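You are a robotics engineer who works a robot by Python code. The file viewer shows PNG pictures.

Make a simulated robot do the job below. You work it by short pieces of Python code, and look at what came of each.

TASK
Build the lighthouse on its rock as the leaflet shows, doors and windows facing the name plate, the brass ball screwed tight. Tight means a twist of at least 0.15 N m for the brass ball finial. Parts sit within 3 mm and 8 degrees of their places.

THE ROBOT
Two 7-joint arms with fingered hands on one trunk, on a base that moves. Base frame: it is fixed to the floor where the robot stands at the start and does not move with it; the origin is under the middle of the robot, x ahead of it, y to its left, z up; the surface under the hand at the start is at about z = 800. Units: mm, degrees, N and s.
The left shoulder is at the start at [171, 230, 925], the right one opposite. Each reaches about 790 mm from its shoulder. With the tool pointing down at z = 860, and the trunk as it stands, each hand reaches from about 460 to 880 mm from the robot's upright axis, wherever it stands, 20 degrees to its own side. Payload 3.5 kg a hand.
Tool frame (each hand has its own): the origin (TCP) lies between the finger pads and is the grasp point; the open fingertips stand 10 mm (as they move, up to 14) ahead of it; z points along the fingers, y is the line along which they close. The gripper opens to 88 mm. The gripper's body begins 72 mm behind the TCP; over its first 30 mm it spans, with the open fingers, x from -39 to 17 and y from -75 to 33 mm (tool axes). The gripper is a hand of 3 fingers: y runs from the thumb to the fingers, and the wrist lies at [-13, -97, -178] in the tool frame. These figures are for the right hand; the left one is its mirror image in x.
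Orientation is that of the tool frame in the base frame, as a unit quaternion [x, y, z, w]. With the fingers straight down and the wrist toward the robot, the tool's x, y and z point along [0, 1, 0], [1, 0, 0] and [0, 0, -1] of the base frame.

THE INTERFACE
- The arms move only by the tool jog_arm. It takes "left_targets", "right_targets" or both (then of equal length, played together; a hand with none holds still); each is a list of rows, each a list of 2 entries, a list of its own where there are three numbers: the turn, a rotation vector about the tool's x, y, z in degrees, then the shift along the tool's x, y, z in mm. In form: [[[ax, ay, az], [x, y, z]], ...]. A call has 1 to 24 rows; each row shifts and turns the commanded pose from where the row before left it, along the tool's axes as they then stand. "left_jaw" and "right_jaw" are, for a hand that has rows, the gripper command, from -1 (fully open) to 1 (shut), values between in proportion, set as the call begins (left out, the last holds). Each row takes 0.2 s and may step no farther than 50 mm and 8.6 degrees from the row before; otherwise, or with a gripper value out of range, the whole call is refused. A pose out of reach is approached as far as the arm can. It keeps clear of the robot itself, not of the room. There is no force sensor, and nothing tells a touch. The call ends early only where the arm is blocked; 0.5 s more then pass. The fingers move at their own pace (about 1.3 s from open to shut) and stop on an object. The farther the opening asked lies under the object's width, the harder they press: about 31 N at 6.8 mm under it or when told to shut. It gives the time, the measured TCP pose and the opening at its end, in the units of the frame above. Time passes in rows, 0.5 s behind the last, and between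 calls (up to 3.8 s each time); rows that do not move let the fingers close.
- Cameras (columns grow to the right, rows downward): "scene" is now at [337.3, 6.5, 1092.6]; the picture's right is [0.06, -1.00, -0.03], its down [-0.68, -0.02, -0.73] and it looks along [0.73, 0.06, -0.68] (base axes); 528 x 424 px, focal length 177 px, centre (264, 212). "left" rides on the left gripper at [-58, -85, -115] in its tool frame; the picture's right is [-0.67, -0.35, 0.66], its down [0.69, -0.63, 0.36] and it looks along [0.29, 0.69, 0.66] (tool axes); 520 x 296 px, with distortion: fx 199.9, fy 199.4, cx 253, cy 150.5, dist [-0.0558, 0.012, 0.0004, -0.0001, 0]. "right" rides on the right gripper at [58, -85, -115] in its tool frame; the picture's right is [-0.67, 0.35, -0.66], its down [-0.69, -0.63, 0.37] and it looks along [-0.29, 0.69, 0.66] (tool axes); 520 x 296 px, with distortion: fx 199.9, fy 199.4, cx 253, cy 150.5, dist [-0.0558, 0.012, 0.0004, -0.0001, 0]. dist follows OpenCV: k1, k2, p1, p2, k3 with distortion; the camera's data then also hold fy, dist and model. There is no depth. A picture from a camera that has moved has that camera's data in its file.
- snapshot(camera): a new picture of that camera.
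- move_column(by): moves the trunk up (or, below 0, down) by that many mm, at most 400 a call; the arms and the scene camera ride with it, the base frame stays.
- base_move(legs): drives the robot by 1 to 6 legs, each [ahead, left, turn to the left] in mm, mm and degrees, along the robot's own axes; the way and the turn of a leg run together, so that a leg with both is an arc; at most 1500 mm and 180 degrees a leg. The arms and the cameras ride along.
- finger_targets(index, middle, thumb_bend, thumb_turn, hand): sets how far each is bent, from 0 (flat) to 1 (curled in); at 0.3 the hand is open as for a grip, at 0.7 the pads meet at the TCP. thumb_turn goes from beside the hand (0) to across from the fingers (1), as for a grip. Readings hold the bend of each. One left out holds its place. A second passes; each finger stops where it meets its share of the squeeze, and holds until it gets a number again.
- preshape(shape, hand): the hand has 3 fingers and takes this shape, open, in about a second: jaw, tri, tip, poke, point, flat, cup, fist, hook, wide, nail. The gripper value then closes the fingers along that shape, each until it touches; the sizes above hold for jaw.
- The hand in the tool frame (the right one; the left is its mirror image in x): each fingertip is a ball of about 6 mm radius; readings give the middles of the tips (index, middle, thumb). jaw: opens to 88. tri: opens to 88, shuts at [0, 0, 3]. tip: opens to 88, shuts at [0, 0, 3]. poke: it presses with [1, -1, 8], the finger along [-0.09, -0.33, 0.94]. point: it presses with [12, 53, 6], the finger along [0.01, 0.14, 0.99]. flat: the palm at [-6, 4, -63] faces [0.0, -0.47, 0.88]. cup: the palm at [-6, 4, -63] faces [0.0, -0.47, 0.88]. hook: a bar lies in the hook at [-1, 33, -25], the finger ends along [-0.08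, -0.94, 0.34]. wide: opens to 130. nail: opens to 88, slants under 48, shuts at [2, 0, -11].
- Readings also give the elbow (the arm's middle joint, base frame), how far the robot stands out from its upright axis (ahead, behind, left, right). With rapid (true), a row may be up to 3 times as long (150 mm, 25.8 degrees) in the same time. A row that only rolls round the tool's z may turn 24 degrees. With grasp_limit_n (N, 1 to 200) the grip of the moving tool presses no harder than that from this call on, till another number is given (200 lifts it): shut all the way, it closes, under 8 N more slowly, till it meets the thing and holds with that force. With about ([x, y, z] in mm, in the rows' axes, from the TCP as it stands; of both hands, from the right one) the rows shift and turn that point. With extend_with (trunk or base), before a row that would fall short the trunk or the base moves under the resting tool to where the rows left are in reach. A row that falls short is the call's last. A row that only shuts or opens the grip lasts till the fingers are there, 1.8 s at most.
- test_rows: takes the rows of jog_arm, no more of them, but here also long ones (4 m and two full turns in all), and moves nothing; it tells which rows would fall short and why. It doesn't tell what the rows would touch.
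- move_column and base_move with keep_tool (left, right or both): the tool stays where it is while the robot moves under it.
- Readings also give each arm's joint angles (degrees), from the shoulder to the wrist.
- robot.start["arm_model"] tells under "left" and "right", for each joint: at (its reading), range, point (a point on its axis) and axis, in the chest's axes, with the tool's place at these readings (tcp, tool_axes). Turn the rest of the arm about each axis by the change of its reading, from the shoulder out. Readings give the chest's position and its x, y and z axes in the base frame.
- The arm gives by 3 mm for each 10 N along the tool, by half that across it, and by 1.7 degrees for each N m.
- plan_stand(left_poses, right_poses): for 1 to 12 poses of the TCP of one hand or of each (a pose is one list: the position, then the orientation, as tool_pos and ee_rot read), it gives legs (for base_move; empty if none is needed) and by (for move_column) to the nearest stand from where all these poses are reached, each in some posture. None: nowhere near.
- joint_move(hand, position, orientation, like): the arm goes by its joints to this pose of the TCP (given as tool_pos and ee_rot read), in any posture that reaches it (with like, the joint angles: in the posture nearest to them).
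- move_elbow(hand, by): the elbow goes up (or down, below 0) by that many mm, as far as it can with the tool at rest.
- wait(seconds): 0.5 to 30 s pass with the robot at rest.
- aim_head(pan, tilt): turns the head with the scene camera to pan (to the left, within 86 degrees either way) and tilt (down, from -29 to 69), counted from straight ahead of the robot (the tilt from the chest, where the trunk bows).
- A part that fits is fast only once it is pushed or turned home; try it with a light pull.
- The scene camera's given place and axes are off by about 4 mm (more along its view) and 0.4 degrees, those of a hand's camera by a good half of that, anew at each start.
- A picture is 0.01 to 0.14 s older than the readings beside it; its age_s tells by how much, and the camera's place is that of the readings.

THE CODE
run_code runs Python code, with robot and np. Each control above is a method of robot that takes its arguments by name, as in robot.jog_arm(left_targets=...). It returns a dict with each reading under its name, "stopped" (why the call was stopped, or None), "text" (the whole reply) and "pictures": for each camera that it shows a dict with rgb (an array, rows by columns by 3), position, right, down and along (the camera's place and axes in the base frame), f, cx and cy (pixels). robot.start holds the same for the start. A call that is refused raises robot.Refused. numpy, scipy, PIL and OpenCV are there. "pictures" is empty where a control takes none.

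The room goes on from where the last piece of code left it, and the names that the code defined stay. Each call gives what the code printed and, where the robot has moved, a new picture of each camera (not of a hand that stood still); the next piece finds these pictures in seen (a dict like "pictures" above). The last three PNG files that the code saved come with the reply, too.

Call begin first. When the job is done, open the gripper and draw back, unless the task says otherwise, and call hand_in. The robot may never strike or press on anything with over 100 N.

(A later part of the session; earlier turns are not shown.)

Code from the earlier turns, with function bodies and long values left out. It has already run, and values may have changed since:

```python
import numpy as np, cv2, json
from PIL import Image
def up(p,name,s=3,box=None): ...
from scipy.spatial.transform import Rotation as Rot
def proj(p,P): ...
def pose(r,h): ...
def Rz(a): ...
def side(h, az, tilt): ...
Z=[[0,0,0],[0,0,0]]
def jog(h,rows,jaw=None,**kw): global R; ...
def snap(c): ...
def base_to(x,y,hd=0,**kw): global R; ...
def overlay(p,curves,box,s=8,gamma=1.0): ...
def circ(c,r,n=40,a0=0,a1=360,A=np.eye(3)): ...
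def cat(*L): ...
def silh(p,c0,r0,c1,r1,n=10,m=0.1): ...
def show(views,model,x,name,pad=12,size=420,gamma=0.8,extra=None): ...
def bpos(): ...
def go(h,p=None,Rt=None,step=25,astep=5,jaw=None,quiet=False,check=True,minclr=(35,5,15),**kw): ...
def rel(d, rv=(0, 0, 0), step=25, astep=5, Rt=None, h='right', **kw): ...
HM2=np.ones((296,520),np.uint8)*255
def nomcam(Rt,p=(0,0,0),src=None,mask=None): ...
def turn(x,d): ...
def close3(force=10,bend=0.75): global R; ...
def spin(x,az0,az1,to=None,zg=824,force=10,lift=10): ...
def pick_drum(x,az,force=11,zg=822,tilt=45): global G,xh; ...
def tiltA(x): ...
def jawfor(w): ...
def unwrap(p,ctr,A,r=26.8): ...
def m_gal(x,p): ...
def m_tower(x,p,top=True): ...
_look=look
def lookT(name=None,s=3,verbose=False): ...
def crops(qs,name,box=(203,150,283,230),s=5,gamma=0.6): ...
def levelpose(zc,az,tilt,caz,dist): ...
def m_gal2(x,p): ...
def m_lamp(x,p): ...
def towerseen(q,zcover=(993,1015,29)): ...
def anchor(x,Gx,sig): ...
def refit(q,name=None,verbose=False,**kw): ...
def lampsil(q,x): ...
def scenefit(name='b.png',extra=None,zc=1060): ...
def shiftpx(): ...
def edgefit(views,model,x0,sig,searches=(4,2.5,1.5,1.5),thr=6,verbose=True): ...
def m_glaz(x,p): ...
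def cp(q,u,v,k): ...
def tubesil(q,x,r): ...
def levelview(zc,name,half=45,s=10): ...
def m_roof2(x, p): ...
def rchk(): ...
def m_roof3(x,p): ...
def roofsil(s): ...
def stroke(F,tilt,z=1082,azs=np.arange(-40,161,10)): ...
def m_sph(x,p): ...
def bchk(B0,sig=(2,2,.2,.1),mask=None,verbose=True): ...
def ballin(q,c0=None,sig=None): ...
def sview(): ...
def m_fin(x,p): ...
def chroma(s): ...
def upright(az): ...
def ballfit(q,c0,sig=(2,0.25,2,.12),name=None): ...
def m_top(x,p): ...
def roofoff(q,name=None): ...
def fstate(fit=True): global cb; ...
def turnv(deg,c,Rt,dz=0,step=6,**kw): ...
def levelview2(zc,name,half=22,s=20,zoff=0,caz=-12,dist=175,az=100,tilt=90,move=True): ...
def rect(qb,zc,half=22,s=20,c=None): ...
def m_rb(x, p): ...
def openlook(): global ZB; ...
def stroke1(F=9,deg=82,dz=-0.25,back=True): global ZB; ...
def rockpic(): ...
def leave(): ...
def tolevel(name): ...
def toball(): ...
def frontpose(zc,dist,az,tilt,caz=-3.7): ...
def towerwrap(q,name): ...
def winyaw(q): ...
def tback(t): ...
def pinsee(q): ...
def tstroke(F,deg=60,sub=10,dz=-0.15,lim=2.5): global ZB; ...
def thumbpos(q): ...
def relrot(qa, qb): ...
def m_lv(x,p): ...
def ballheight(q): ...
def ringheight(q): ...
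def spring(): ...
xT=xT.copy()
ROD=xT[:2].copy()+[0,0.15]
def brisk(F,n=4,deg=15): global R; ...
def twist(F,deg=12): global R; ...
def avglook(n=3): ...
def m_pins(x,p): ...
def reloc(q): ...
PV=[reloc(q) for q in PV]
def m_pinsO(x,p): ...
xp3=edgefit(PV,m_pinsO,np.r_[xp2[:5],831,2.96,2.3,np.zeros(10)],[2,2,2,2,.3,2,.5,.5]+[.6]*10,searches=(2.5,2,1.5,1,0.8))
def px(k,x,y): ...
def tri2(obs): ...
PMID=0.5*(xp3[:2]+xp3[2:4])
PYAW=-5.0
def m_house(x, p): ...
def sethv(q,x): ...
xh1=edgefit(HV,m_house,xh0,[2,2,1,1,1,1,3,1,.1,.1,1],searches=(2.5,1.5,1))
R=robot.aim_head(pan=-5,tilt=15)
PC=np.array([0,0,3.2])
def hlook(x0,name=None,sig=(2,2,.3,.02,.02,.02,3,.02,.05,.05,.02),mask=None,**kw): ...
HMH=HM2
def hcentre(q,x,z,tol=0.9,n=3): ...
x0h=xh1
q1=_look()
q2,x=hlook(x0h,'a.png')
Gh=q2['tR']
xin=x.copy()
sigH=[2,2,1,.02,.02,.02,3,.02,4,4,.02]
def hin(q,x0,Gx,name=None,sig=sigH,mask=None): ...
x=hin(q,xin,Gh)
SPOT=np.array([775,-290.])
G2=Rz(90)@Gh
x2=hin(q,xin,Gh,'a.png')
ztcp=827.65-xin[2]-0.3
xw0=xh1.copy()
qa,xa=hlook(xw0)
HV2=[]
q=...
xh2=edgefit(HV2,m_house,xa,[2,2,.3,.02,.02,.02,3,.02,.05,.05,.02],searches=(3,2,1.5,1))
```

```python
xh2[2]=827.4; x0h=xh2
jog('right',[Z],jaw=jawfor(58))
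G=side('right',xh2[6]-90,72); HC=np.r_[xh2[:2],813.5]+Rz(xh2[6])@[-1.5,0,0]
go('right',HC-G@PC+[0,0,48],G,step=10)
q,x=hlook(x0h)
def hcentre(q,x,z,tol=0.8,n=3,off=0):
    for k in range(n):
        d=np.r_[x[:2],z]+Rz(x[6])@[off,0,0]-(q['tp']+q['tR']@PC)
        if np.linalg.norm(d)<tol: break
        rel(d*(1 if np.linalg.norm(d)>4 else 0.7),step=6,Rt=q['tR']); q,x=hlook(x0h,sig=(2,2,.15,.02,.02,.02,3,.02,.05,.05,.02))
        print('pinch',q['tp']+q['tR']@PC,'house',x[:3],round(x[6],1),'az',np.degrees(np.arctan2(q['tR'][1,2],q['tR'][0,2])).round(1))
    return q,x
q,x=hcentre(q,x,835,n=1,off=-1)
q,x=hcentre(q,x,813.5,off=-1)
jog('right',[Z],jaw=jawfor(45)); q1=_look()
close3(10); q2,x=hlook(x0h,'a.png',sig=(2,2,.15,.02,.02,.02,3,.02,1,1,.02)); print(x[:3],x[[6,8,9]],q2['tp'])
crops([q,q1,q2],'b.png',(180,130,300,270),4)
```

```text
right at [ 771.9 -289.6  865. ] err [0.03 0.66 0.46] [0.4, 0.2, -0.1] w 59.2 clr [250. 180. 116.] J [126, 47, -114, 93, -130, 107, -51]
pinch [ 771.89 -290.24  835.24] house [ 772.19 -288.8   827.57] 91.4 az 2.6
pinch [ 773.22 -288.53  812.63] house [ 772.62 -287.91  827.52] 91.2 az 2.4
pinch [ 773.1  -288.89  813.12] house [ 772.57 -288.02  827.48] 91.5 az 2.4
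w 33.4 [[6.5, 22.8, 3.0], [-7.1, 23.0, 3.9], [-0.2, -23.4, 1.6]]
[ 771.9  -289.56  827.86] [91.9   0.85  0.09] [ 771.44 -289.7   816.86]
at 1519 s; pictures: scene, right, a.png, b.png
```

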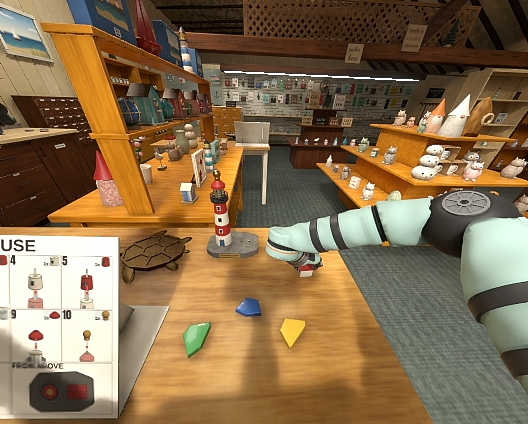

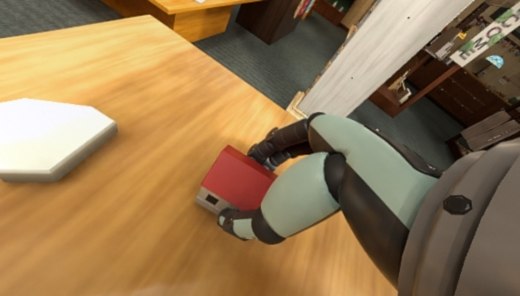

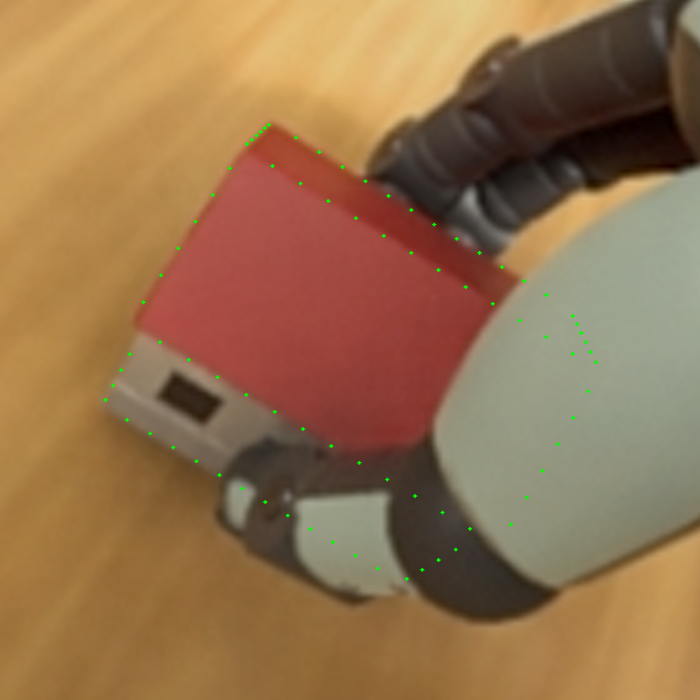

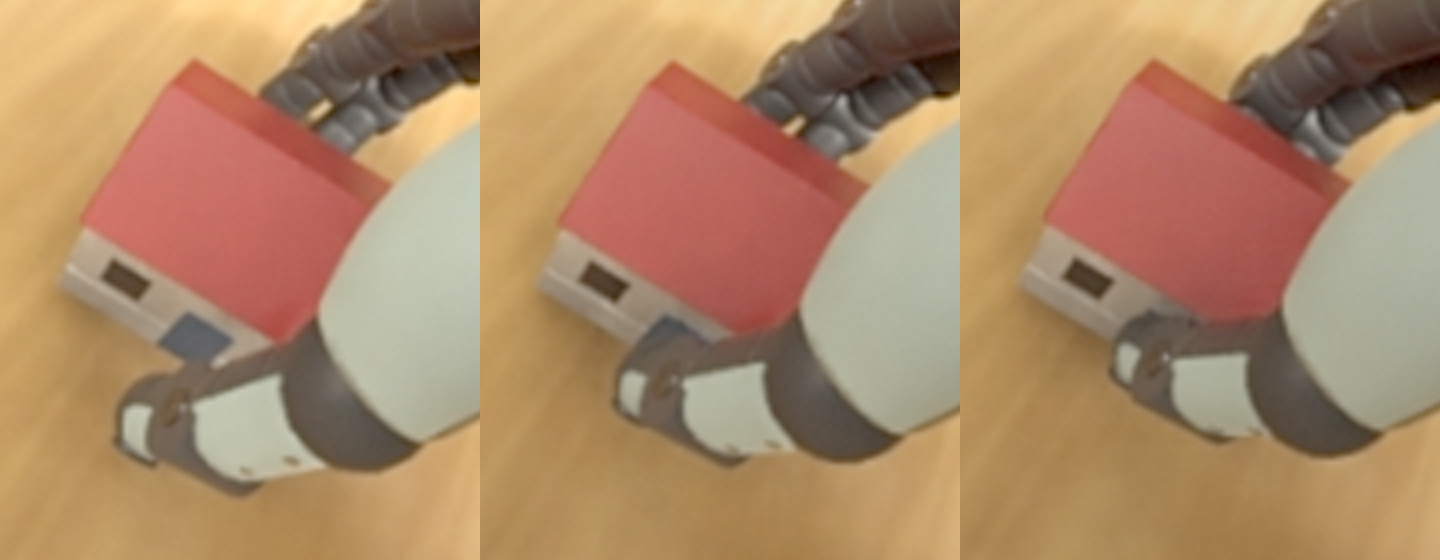

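```python
polyH=np.array([[215,221],[219,208],[226,205],[240,205],[243,209],[256,207],[261,194],[277,173],[262,167],[246,157],[246,148],[275,124],[312,109],[345,118],[400,148],[440,168],[520,133],[520,296],[398,296],[342,212],[302,232],[288,242],[276,246],[262,245],[255,241],[243,242],[230,236],[216,228]])
HMH=np.full_like(HM2,HM2.max()); cv2.fillPoly(HMH,[polyH],0)
q2['mask']=HMH; x=edgefit([q2],m_house,np.r_[x[:2],827.5,x[3:]],(2,2,.1,.02,.02,.02,3,.02,.5,.5,.02),searches=(2,1.5,1))
Gh=q2['tR']; xin=x.copy(); xin[:3]-=q2['tp']; sigH=[2,2,.5,.02,.02,.02,3,.02,3,3,.02]
rel([0,0,10],step=3,Rt=Gh); q=_look(); x=hin(q,xin,Gh,sig=sigH); print(xin[[0,1,2,6,8,9]],x[[0,1,2,6,8,9]],R['right_gripper_width'])
assert np.hypot(x[8],x[9])<5
rel([0,0,55],step=10,Rt=Gh)
def htool(x,zbot,xy=None,yaw=None):
    xy=PMID if xy is None else xy; yaw=180+PYAW if yaw is None else yaw
    A=tiltA(x)@Rz(x[6]); Rt=Rz(yaw)@A.T@Gh
    return np.r_[xy,zbot+x[7]]-Rt@Gh.T@x[:3],Rt
p,Rt=htool(x,865)
go('right',[830,-200,p[2]],side('right',50,72),step=14,astep=4,minclr=(35,5,15))
go('right',p+[0,-15,0],Rt,step=12,astep=4)
q=_look(); x=hin(q,xin,Gh,sig=sigH); print(x[[0,1,2,6,8,9]])
p,Rt=htool(x,850); go('right',p,Rt,step=6)
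q=_look('a.png'); x=hin(q,xin,Gh,sig=sigH); print(x[[0,1,2,6,8,9]])
```

```text
fit [ 771.92 -289.68  827.57   27.29   20.6    15.71   91.84   27.49    1.05    0.1     1.63] n [37] medabs [0.14]
[ 0.48  0.02 10.72 91.84  1.05  0.1 ] [ 0.08  0.56 11.28 91.09  1.24 -0.53] 33.8
right at [ 830.5 -199.5  881.6] err [0.5  0.5  0.38] [-0.3, 0.2, -0.2] w 32.6 clr [232. 135. 132.] J [123, 46, -108, 89, -132, 76, -77]
right at [ 893.1 -118.8  883.3] err [ 1.1  -0.67  2.08] [0.1, -0.1, -0.0] w 32.3 clr [225.  89. 135.] J [114, 36, -97, 63, -112, 51, -122]
[-0.11  1.06 10.97 93.04  0.35 -1.34]
right at [ 891.4 -103.7  866.2] err [-0.92 -0.54 -0.32] [0.4, -0.3, 0.1] w 31.2 clr [213.  78. 117.] J [114, 33, -98, 60, -113, 52, -118]
[ 0.32  1.26 11.03 92.31  0.03 -1.22]
at 1529 s; pictures: scene, right, a.png
```

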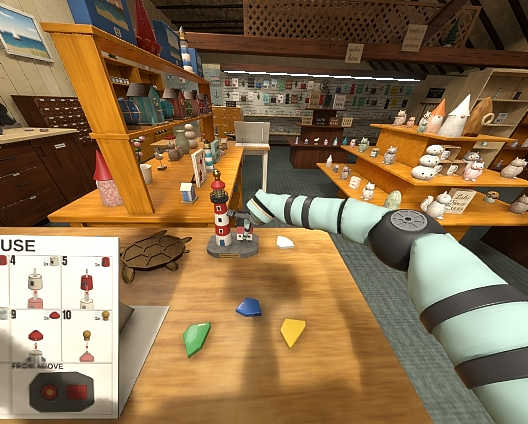

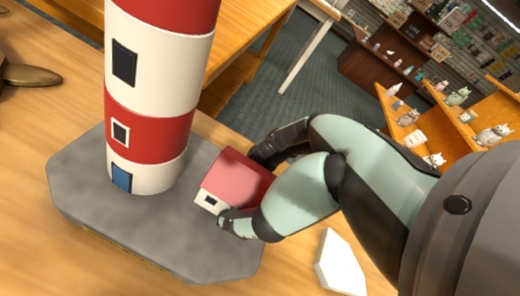

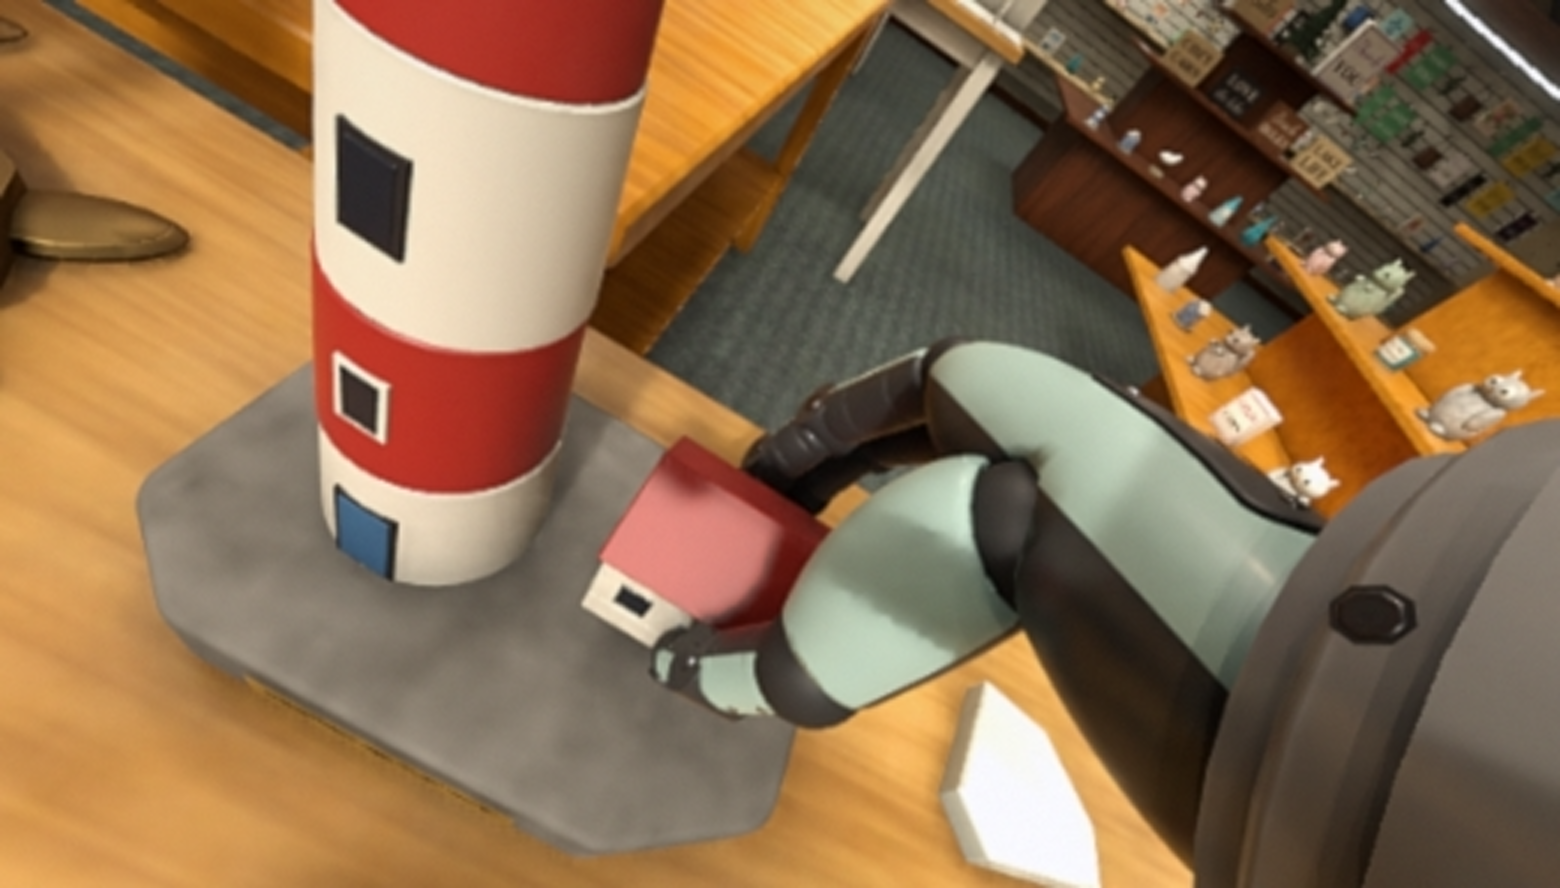

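```python
def m_tw3(x,p):
    c=np.r_[x[:2],0]; v=p['position']-c; a=np.degrees(np.arctan2(v[1],v[0])); zs=x[2]+np.arange(5)*x[3]; rs=x[4]+np.arange(5)*(x[5]-x[4])/4
    return cat(*[circ(c+[0,0,zs[k]],rs[k],24,a-65,a+65) for k in range(4)],silh(p,c+[0,0,zs[0]],rs[0],c+[0,0,zs[4]],rs[4],30,0.02))
def twoff(q,mask):
    qq=dict(q,mask=mask); return edgefit([qq],m_tw3,xT,[2,2,.6,.01,.01,.01],(2.5,1.5,1),verbose=False)[:3]-xT[:3]
rels=[]
for q_ in PV:
    o=twoff(q_,HM2); xx=edgefit([q_],m_pins,np.r_[xp3[:4],825+o[2],830.4+o[2],3.0,2.05],[2,2,2,2,.05,.05,.05,.05],searches=(2,1.5,1),verbose=False)
    mid=0.5*(xx[:2]+xx[2:4]); rels.append(mid-o[:2]); print('tower off',o,'pins mid',mid,'corrected',mid-o[:2],'yaw',np.degrees(np.arctan2(*(xx[2:4]-xx[:2])[::-1]))+90)
PM2=np.median(rels,0); d=PM2-ROD; print(PM2,np.linalg.norm(d),np.degrees(np.arctan2(d[1],d[0]))+90)
HMW=HMH.copy(); cv2.fillPoly(HMW,[np.array([[192,202],[199,182],[227,143],[250,153],[280,174],[260,210],[216,219]])],0)
def hstate(n=2):
    q=avglook(n); o=twoff(q,HMW); x=hin(q,xin,Gh,sig=sigH); A=q['tR']@Gh.T@tiltA(x)@Rz(x[6])
    top=q['tp']+q['tR']@Gh.T@x[:3]-o; bot=top-A[:,2]*x[7]; yaw=np.degrees(np.arctan2(A[1,0],A[0,0]))%360
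    print('bot-pins %s z %.1f yaw %.1f tilt %s | hand %s off %s tcpz %.1f'%(bot[:2]-PM2,bot[2],yaw,np.degrees([-A[1,2],A[0,2]]),x[[0,1,2,6,8,9]],o,q['tp'][2]))
    return q,x,bot,yaw,A
q,x,bot,yaw,A=hstate(3)
c=nomcam(Gh,src=q,mask=HMH); sethv(c,xin); show([c],m_house,x,'a.png',size=700,pad=12)
```

```text
tower off [ 0.09 -0.14  0.33] pins mid [ 891.3  -102.76] corrected [ 891.22 -102.62] yaw -5.3916321613190235
tower off [-0.87 -0.45 -0.43] pins mid [ 891.1  -102.95] corrected [ 891.97 -102.5 ] yaw -4.199347735669036
tower off [ 0.34 -0.17  0.66] pins mid [ 891.69 -102.34] corrected [ 891.35 -102.17] yaw -5.644481570640849
tower off [ 0.58 -1.06  0.01] pins mid [ 890.39 -102.89] corrected [ 889.8  -101.83] yaw -5.333456542028912
tower off [-0.26 -1.21  0.15] pins mid [ 891.2  -103.21] corrected [ 891.46 -102.  ] yaw -5.350214701260654
[ 891.35 -102.17] 76.56144532252905 -4.680049040381888
bot-pins [-0.13  0.13] z 848.9 yaw 174.3 tilt [ 0.11 -0.69] | hand [ 0.35  1.27 11.04 92.34 -0.   -1.17] off [-0.38 -0.79  0.72] tcpz 866.1
at 1529 s; pictures: a.png
```

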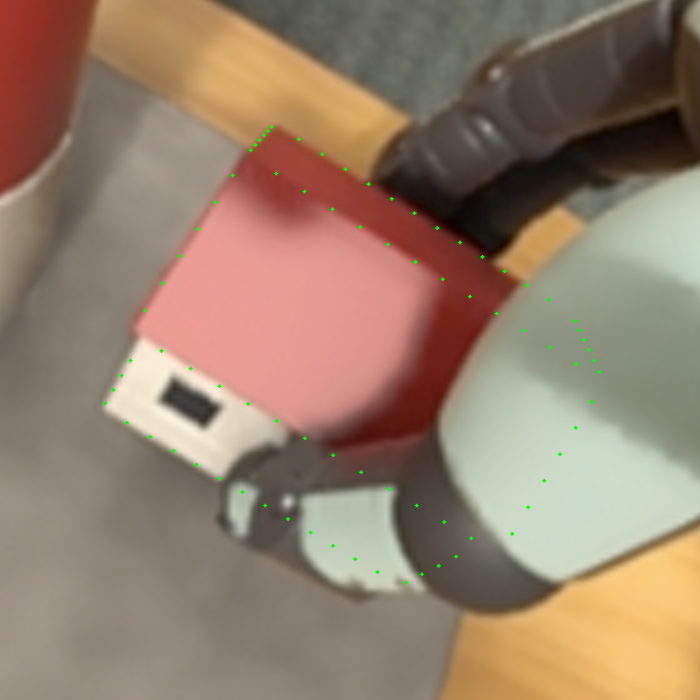

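```python
def hmove(dz,g=0.7,clip=None,rot=True):
    global q,x,bot,yaw,A
    d=-g*(bot[:2]-PM2)
    if clip: d=np.clip(d,-clip,clip)
    rv=0.6*Rot.from_matrix(Rz(175.0)@A.T).as_rotvec(degrees=True) if rot else np.zeros(3)
    d3=np.r_[d,dz]-np.cross(np.radians(rv),[0,0,-16.5])
    rel(d3,rv,step=4,Rt=q['tR']); q,x,bot,yaw,A=hstate()
hmove(835.5-bot[2]); hmove(833.5-bot[2])
for k in range(2):
    if np.linalg.norm(bot[:2]-PM2)>0.5: hmove(0,rot=False)
qs=[q]; xr=x.copy()
for k in range(7):
    hmove(-1.5,g=0.5,clip=0.3,rot=False); qs.append(q)
    if x[2]-xr[2]>0.6 or np.hypot(x[8]-xr[8],x[9]-xr[9])>2 or bot[2]<824.6: break
crops(qs,'a.png',(170,130,290,250),3)
```

```text
bot-pins [-0.27  1.19] z 835.9 yaw 174.6 tilt [-0.17  0.07] | hand [ 0.42  1.11 10.74 92.17  0.04 -0.97] off [-1.38 -0.05  0.44] tcpz 853.1
bot-pins [ 0.08 -0.43] z 832.4 yaw 174.6 tilt [-0.09 -0.02] | hand [ 0.42  1.23 10.96 92.15  0.   -1.01] off [-1.48 -1.29  1.88] tcpz 850.8
bot-pins [-0.35 -0.11] z 831.7 yaw 174.6 tilt [ 0.21 -0.05] | hand [ 0.37  1.23 11.   92.13  0.01 -1.35] off [-1.35 -1.    1.29] tcpz 849.5
bot-pins [0.32 0.07] z 829.5 yaw 174.5 tilt [-0.16 -0.09] | hand [ 0.43  1.21 10.92 92.03 -0.1  -0.96] off [-1.24 -1.26  1.27] tcpz 847.3
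bot-pins [-0.16 -0.03] z 827.9 yaw 174.1 tilt [ 1.09 -0.15] | hand [ 0.38  1.26 11.08 91.64  0.04 -2.22] off [-0.59 -0.75  1.71] tcpz 846.1
bot-pins [ 0.19 -0.21] z 825.9 yaw 174.3 tilt [0.33 0.02] | hand [ 0.39  1.29 11.12 91.83  0.07 -1.46] off [-0.71 -0.71  0.37] tcpz 842.7
bot-pins [-0.03 -0.  ] z 825.5 yaw 174.0 tilt [ 0.64 -0.42] | hand [ 0.17  1.55 11.3  91.55 -0.28 -1.82] off [-0.82 -0.31  0.68] tcpz 842.3
bot-pins [0.04 0.15] z 825.3 yaw 174.1 tilt [ 0.88 -0.38] | hand [ 0.28  1.53 11.33 91.63 -0.16 -2.02] off [-0.87 -0.23  0.54] tcpz 842.0
bot-pins [0.1  0.07] z 825.3 yaw 174.1 tilt [ 0.79 -0.41] | hand [ 0.24  1.71 11.86 91.65 -0.23 -1.9 ] off [-0.63 -0.63  1.22] tcpz 842.2
at 1534 s; pictures: scene, right, a.png
```

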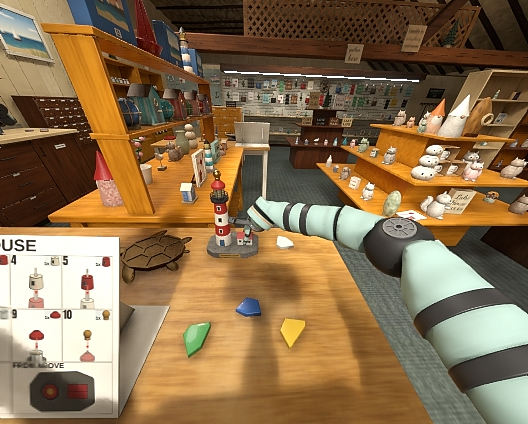

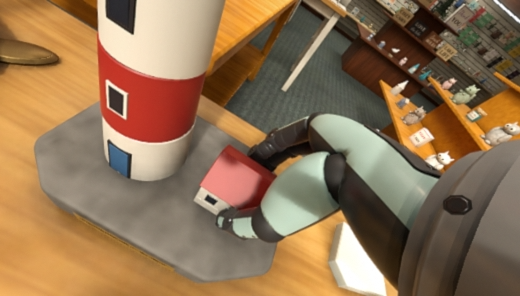

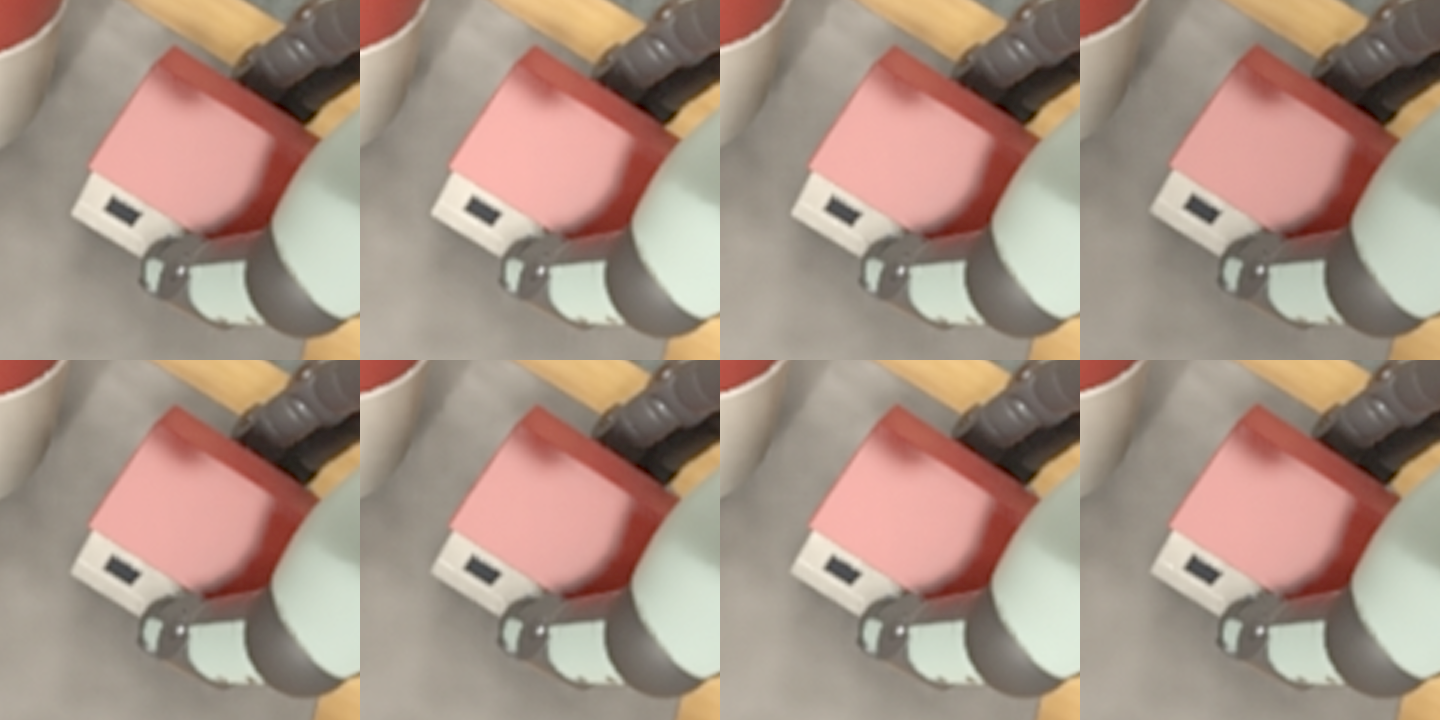

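```python
rel([0,0,3.3],step=2,Rt=q['tR']); q,x,bot,yaw,A=hstate()
jog('right',[Z,Z],jaw=jawfor(62),grasp_limit_n=200); print(R['right_gripper_width'])
rel([0,-8,45],step=6,Rt=q['tR'])
FV=[]
for p,az,tl in(([850,-150,890],70,60),([790,-140,880],45,45),([815,-200,870],30,40)):
    go('right',p,side('right',az,tl),step=14); FV.append(avglook(3))
xf0=xh1.copy(); xf0[:3]=np.r_[PM2,852.6]; xf0[6]=175
for q_ in FV:
    o=twoff(q_,HM2); q_['position']=q_['position']-o; q_['mask']=HM2; sethv(q_,xf0); print(o)
xhf=edgefit(FV,m_house,xf0,[2,2,3,.02,.02,.02,3,.02,3,3,.02],searches=(3,2,1.5,1))
print('off pins',xhf[:2]-PM2,'bottom z',xhf[2]-xhf[7],'yaw',xhf[6],'tilt',xhf[8:10])
ims=[]
for q_ in FV:
    uv=proj(q_,np.r_[PM2,842])[0].round(); ims.append(overlay(q_,[],(uv[0]-46,uv[1]-46,uv[0]+46,uv[1]+46),6,0.8))
Image.fromarray(np.hstack(ims)).save('a.png')
```

```text
bot-pins [ 0.02 -0.21] z 825.4 yaw 174.8 tilt [ 1.14 -0.82] | hand [ 0.3   1.74 11.69 92.35 -0.7  -2.34] off [-0.82 -1.61  1.97] tcpz 843.2
62.8
right at [ 849.5 -152.1  889. ] err [-0.5 -2.1 -1. ] [-0.0, 0.0, -0.2] w 62.9 clr [233. 144. 131.] J [115, 50, -98, 89, -133, 54, -81]
right at [ 791.2 -140.1  881.3] err [ 1.2 -0.1  1.3] [-0.1, -0.0, 0.2] w 62.9 clr [191. 190. 106.] J [118, 47, -105, 109, -165, 82, -34]
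right at [ 815.7 -198.6  870.3] err [0.7 1.4 0.3] [-0.1, 0.1, 0.1] w 62.9 clr [235. 188.  87.] J [125, 46, -119, 107, -164, 84, -17]
[-0.41 -0.91  0.36]
[ 0.46 -0.53  0.33]
[-0.31 -1.32  1.95]
fit [ 891.28 -102.48  852.81   27.28   20.58   15.71  175.11   27.49    0.86   -0.06    1.65] n [77, 51, 75] medabs [0.26, 0.29, 0.64]
off pins [-0.07 -0.31] bottom z 825.3252015478781 yaw 175.11322595745003 tilt [ 0.86 -0.06]
at 1544 s; pictures: scene, right, a.png
```

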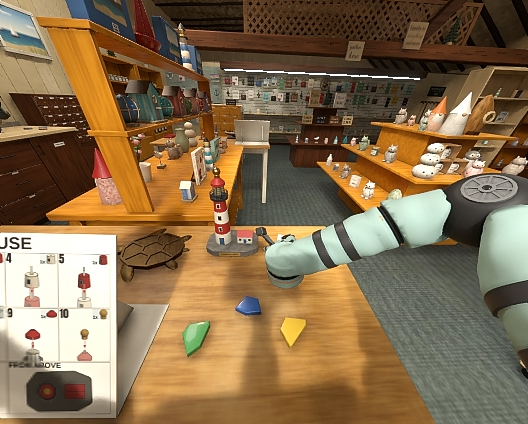

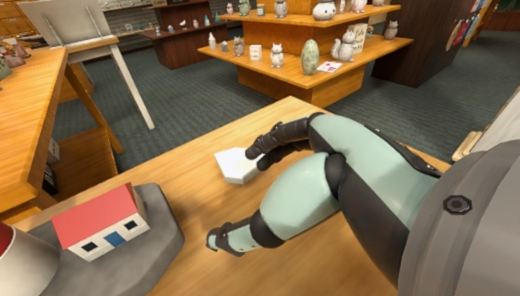

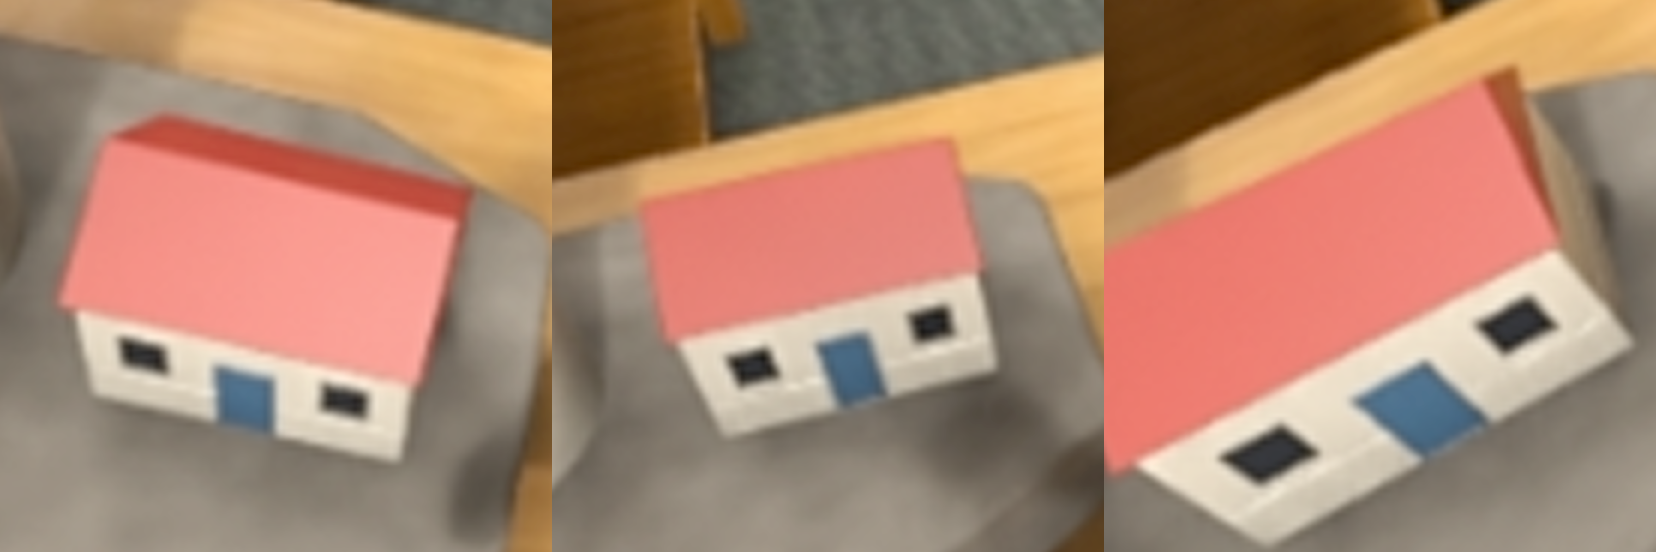

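```python
go('right',[760,-130,960],side('right',40,50),quiet=True)
p,Rt,uv=frontpose(1090,265,48,42); go('right',p+[0,-15,0],Rt)
qF=avglook(3); up(qF,'a.png',3)
qq=dict(qF,mask=HM2); sethv(qq,xf0); xx=edgefit([qq],m_house,xhf,[1,1,2,.02,.02,.02,3,.02,2,2,.02],searches=(2,1.5,1)); print(twoff(qF,HM2))
go('right',bpos()+[520,-230,1150],side('right',15,55))
jog('right',[Z],jaw=-1)
base_to(90,-20); base_to(90,200)
R=robot.aim_head(pan=0,tilt=14)
s=snap('scene'); up(s,'b.png',3); print(R['right_gripper_width'],R['left_gripper_width'],R['right_tool_pos'],R['left_tool_pos'])
```

```text
right at [724.5 -45.1 974. ] err [ 0.7  -0.61  1.81] [-0.3, -0.2, 0.0] w 62.9 clr [ 95. 215. 190.] J [140, 37, -106, 113, -149, 86, -28]
fit [ 889.23 -104.75  855.5    27.28   20.58   15.71  171.22   27.49   -0.47   -1.04    1.65] n [88] medabs [0.28]
[-0.19 -0.57  0.67]
right at [ 674.3 -332.7 1149.6] err [-2.6 -0.4 -0.4] [0.1, 0.3, 0.2] w 62.9 clr [385. 386. 199.] J [159, 78, -104, 116, -137, 126, -79]
base [87.0, -19.7, 0.1] stopped None dt 1.8
base [92.5, 201.2, 0.0] stopped None dt 2.3
82.6 87.6 [609.0, -35.3, 1150.2] [551.2, 477.7, 1230.4]
at 1561 s; pictures: scene, right, left, a.png, b.png
```

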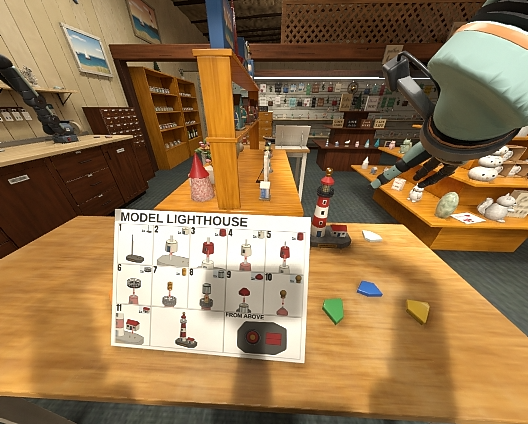

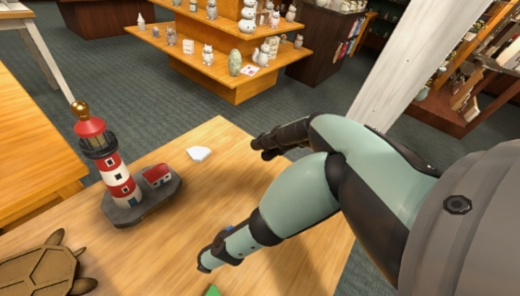

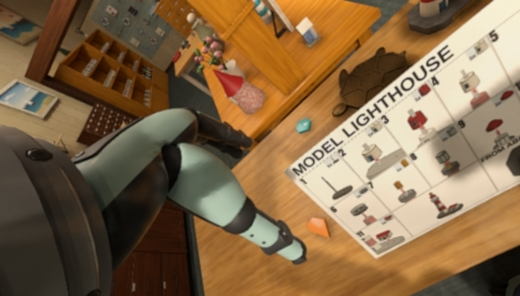

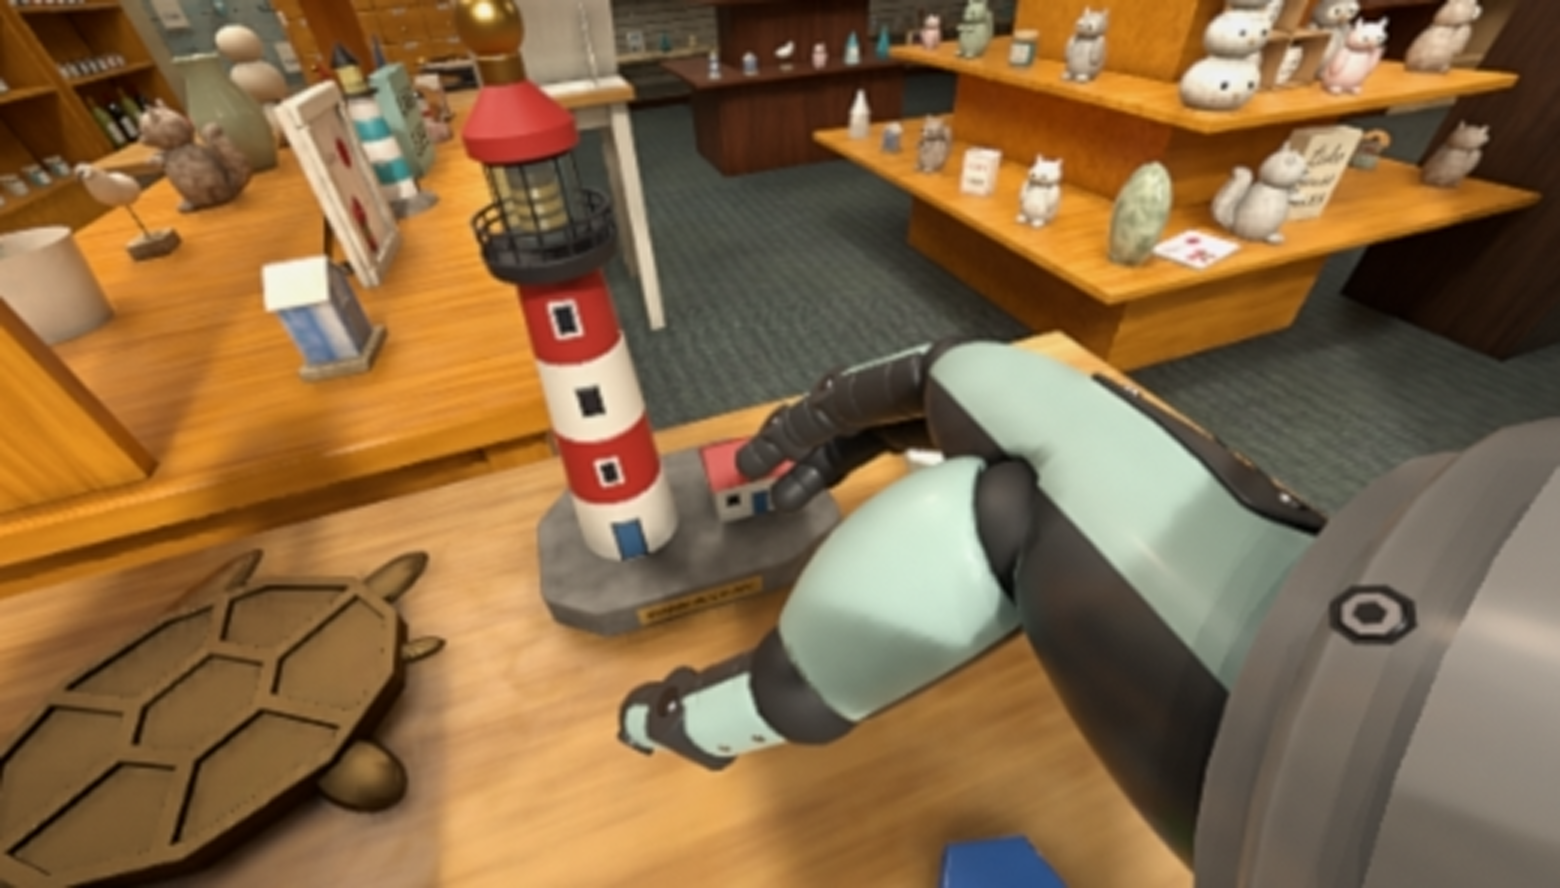

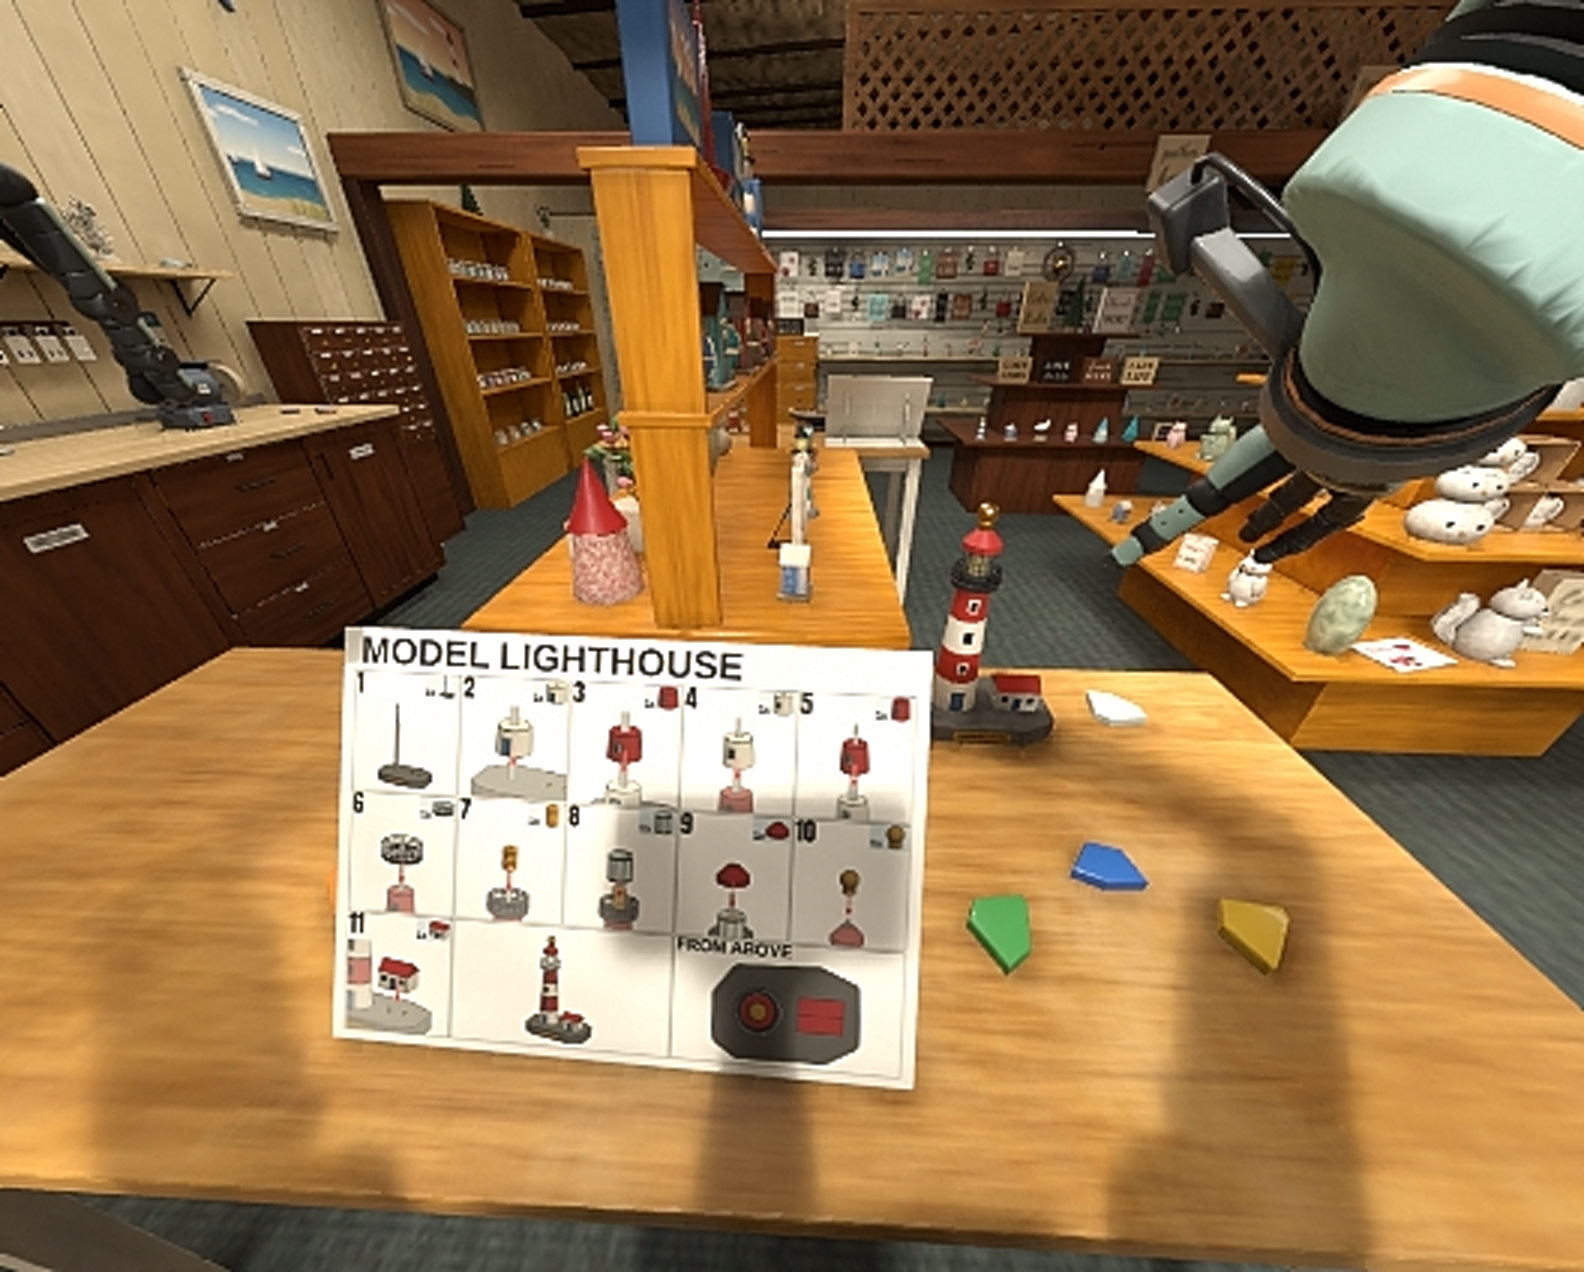

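```python
base_to(150,-60)
CV=[]
go('right',[740,-190,980],side('right',40,55),quiet=True)
for p,az,tl in(([790,-150,875],50,45),([770,-140,850],55,42),([850,-160,885],72,62),([850,-215,860],60,50)):
    try:
        go('right',p,side('right',az,tl),step=14); q_=avglook(3); q_['mask']=HM2; CV.append(sethv(q_,xf0))
    except Exception as e: print(p,str(e)[:200])
xc=edgefit(CV,m_house,xhf,[2,2,3,.02,.02,.02,3,.02,3,3,.02],searches=(3,2,1.5,1))
xt2_=edgefit(CV,m_tw3,xT,[2,2,3,.01,.01,.01],(2.5,1.5,1))
print('house bottom %.2f, tower foot %.2f, off pins %s, yaw %.1f, tilt %s'%(xc[2]-xc[7],xt2_[2],xc[:2]-PM2-(xt2_[:2]-xT[:2]),xc[6],xc[8:10]))
show(CV,m_house,xc,'a.png',size=420,pad=10)
go('right',[760,-200,1000],side('right',35,55),quiet=True)
go('right',bpos()+[520,-230,1150],side('right',15,55))
base_to(90,-60)
print(R['right_gripper_width'],R['left_gripper_width'])
```

```text
base [149.9, -61.4, 0.0] stopped None dt 2.5
right at [ 790.7 -149.2  877.1] err [0.7 0.8 2.1] [0.2, -0.3, -0.0] w 82.7 clr [208. 199. 101.] J [124, 54, -117, 112, -164, 64, -25]
[770, -140, 850] right hand would fall short: row 1 (row 1: joint 5 at its end (1 is at the shoulder); short by 32.0 mm and 5.0 degrees; another posture of the arm reaches the last pose; with extend_with the robot loo
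right at [ 849.1 -161.6  884.9] err [-0.9 -1.6 -0.1] [0.0, 0.2, -0.2] w 82.7 clr [241. 146. 128.] J [129, 49, -126, 87, -115, 31, -75]
right at [ 850.7 -213.   859.2] err [ 0.7  2.  -0.8] [-0.2, -0.1, 0.1] w 82.7 clr [298. 195.  90.] J [117, 60, -116, 95, -150, 37, -44]
fit [ 889.45 -103.69  854.33   27.28   20.57   15.71  174.51   27.49   -0.42    0.15    1.66] n [62, 70, 96] medabs [0.15, 0.12, 0.12]
fit [896.39 -26.95 826.03  41.77  28.2   17.78] n [135, 121, 38] medabs [0.35, 0.43, 0.32]
house bottom 826.84, tower foot 826.03, off pins [-0.69 -0.44], yaw 174.5, tilt [-0.42  0.15]
right at [ 667.8 -290.1 1149.9] err [-2.1  1.2 -0.1] [0.2, -0.2, 0.0] w 82.7 clr [349. 368. 198.] J [161, 77, -106, 116, -136, 124, -77]
base [89.6, -54.2, -0.4] stopped None dt 1.5
82.7 87.6
at 1579 s; pictures: scene, right, left, a.png
```

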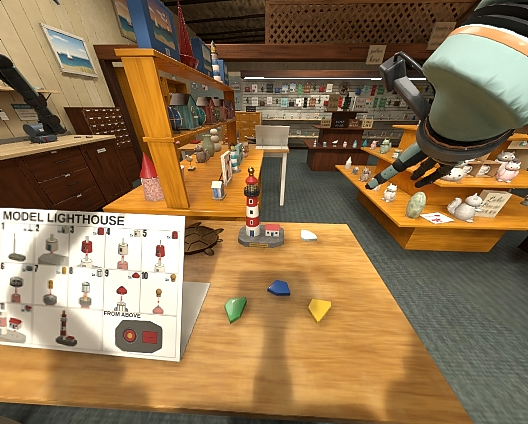

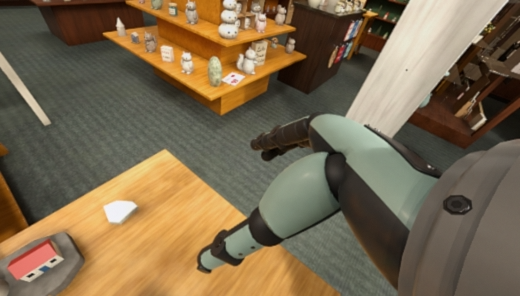

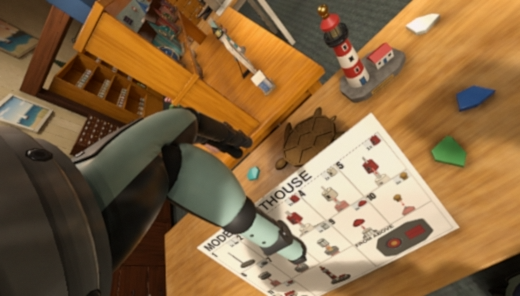

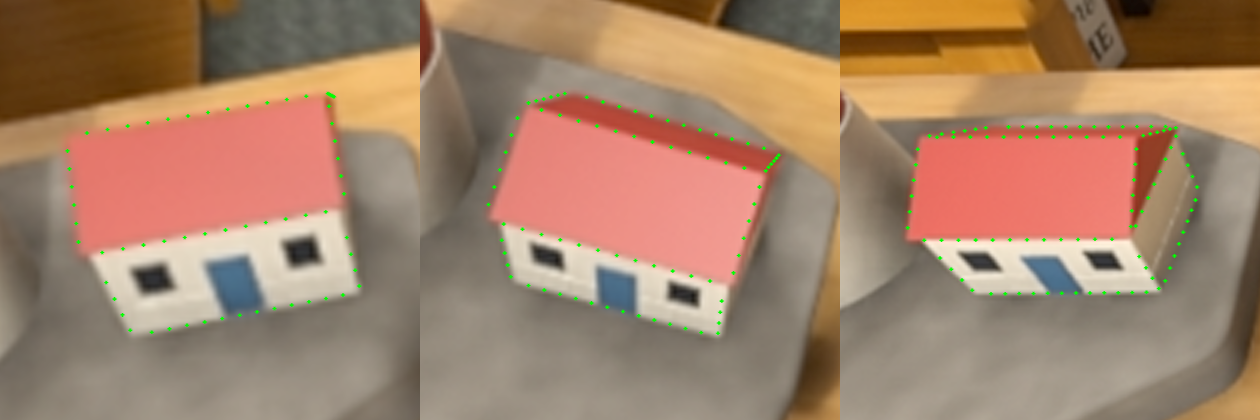

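```python
base_to(154,-100)
jog('right',[Z],jaw=jawfor(58))
G=side('right',85,72); x0h=xhf.copy(); x0h[8:10]=0; x0h[2]=852.7
HC=np.r_[x0h[:2],838.5]+Rz(175)@[-1,0,0]
go('right',[800,-200,980],side('right',50,65),quiet=True)
go('right',HC-G@PC+[0,-12,60],G,step=15,quiet=True); go('right',HC-G@PC+[0,0,45],G,step=8)
HMH0=HMH; HMH=np.minimum(HMH0,HM2)
q,x=hlook(x0h); print(x[:3],x[6])
q,x=hcentre(q,x,860,n=1,off=-1); q,x=hcentre(q,x,838.5,off=-1)
HMH=HMH0
jog('right',[Z],jaw=jawfor(45)); close3(14)
q2,x=hlook(x0h,sig=(2,2,.15,.02,.02,.02,3,.02,.5,.5,.02)); Gh=q2['tR']; xin=x.copy(); xin[:3]-=q2['tp']
q,x,bot,yaw,A=hstate(); qs=[q]
for dz in(-3,-3.5,6.5):
    rel([0,0,dz],step=1.5,Rt=q['tR']); q,x,bot,yaw,A=hstate(); qs.append(q); print('   ',R['stopped'])
crops(qs,'a.png',(110,120,290,260),2)
```

```text
base [156.9, -103.1, 0.4] stopped None dt 1.7
right at [ 893.  -102.3  885.6] err [ 0.81  1.25 -0.94] [0.1, 0.2, -0.1] w 59.4 clr [214.  78. 137.] J [113, 34, -92, 59, -115, 56, -124]
[ 890.18 -103.39  853.38] 174.89652750665172
pinch [ 891.7  -102.17  861.35] house [ 891.22 -103.61  853.33] 175.1 az 85.3
pinch [ 891.61 -104.92  838.14] house [ 890.7  -103.52  853.04] 174.7 az 85.2
pinch [ 892.37 -104.2   838.91] house [ 891.   -103.65  853.39] 174.9 az 85.3
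w 31.8 [[6.7, 20.1, 3.0], [-7.2, 20.6, 3.2], [-0.8, -23.8, 2.1]]
bot-pins [0.16 0.01] z 825.3 yaw 175.8 tilt [ 1.01 -0.47] | hand [ -1.75   1.28  12.48 175.82   1.01  -0.48] off [-1.01 -0.91  1.65] tcpz 842.0
bot-pins [ 0.2  -0.24] z 825.2 yaw 175.7 tilt [ 0.7  -0.36] | hand [ -1.83   1.28  12.97 175.64   0.67  -0.28] off [-1.09 -1.82  1.01] tcpz 840.7
    None
bot-pins [ 0.26 -0.06] z 825.0 yaw 175.5 tilt [ 0.98 -0.28] | hand [ -1.66   1.63  13.55 175.49   0.87  -0.05] off [-1.28 -1.21  0.44] tcpz 839.4
    None
bot-pins [ 0.26 -0.12] z 825.4 yaw 175.1 tilt [0.81 0.01] | hand [ -1.8    1.76  12.9  175.01   0.81   0.04] off [-1.55 -1.    1.34] tcpz 841.3
    None
at 1596 s; pictures: scene, right, left, a.png
```

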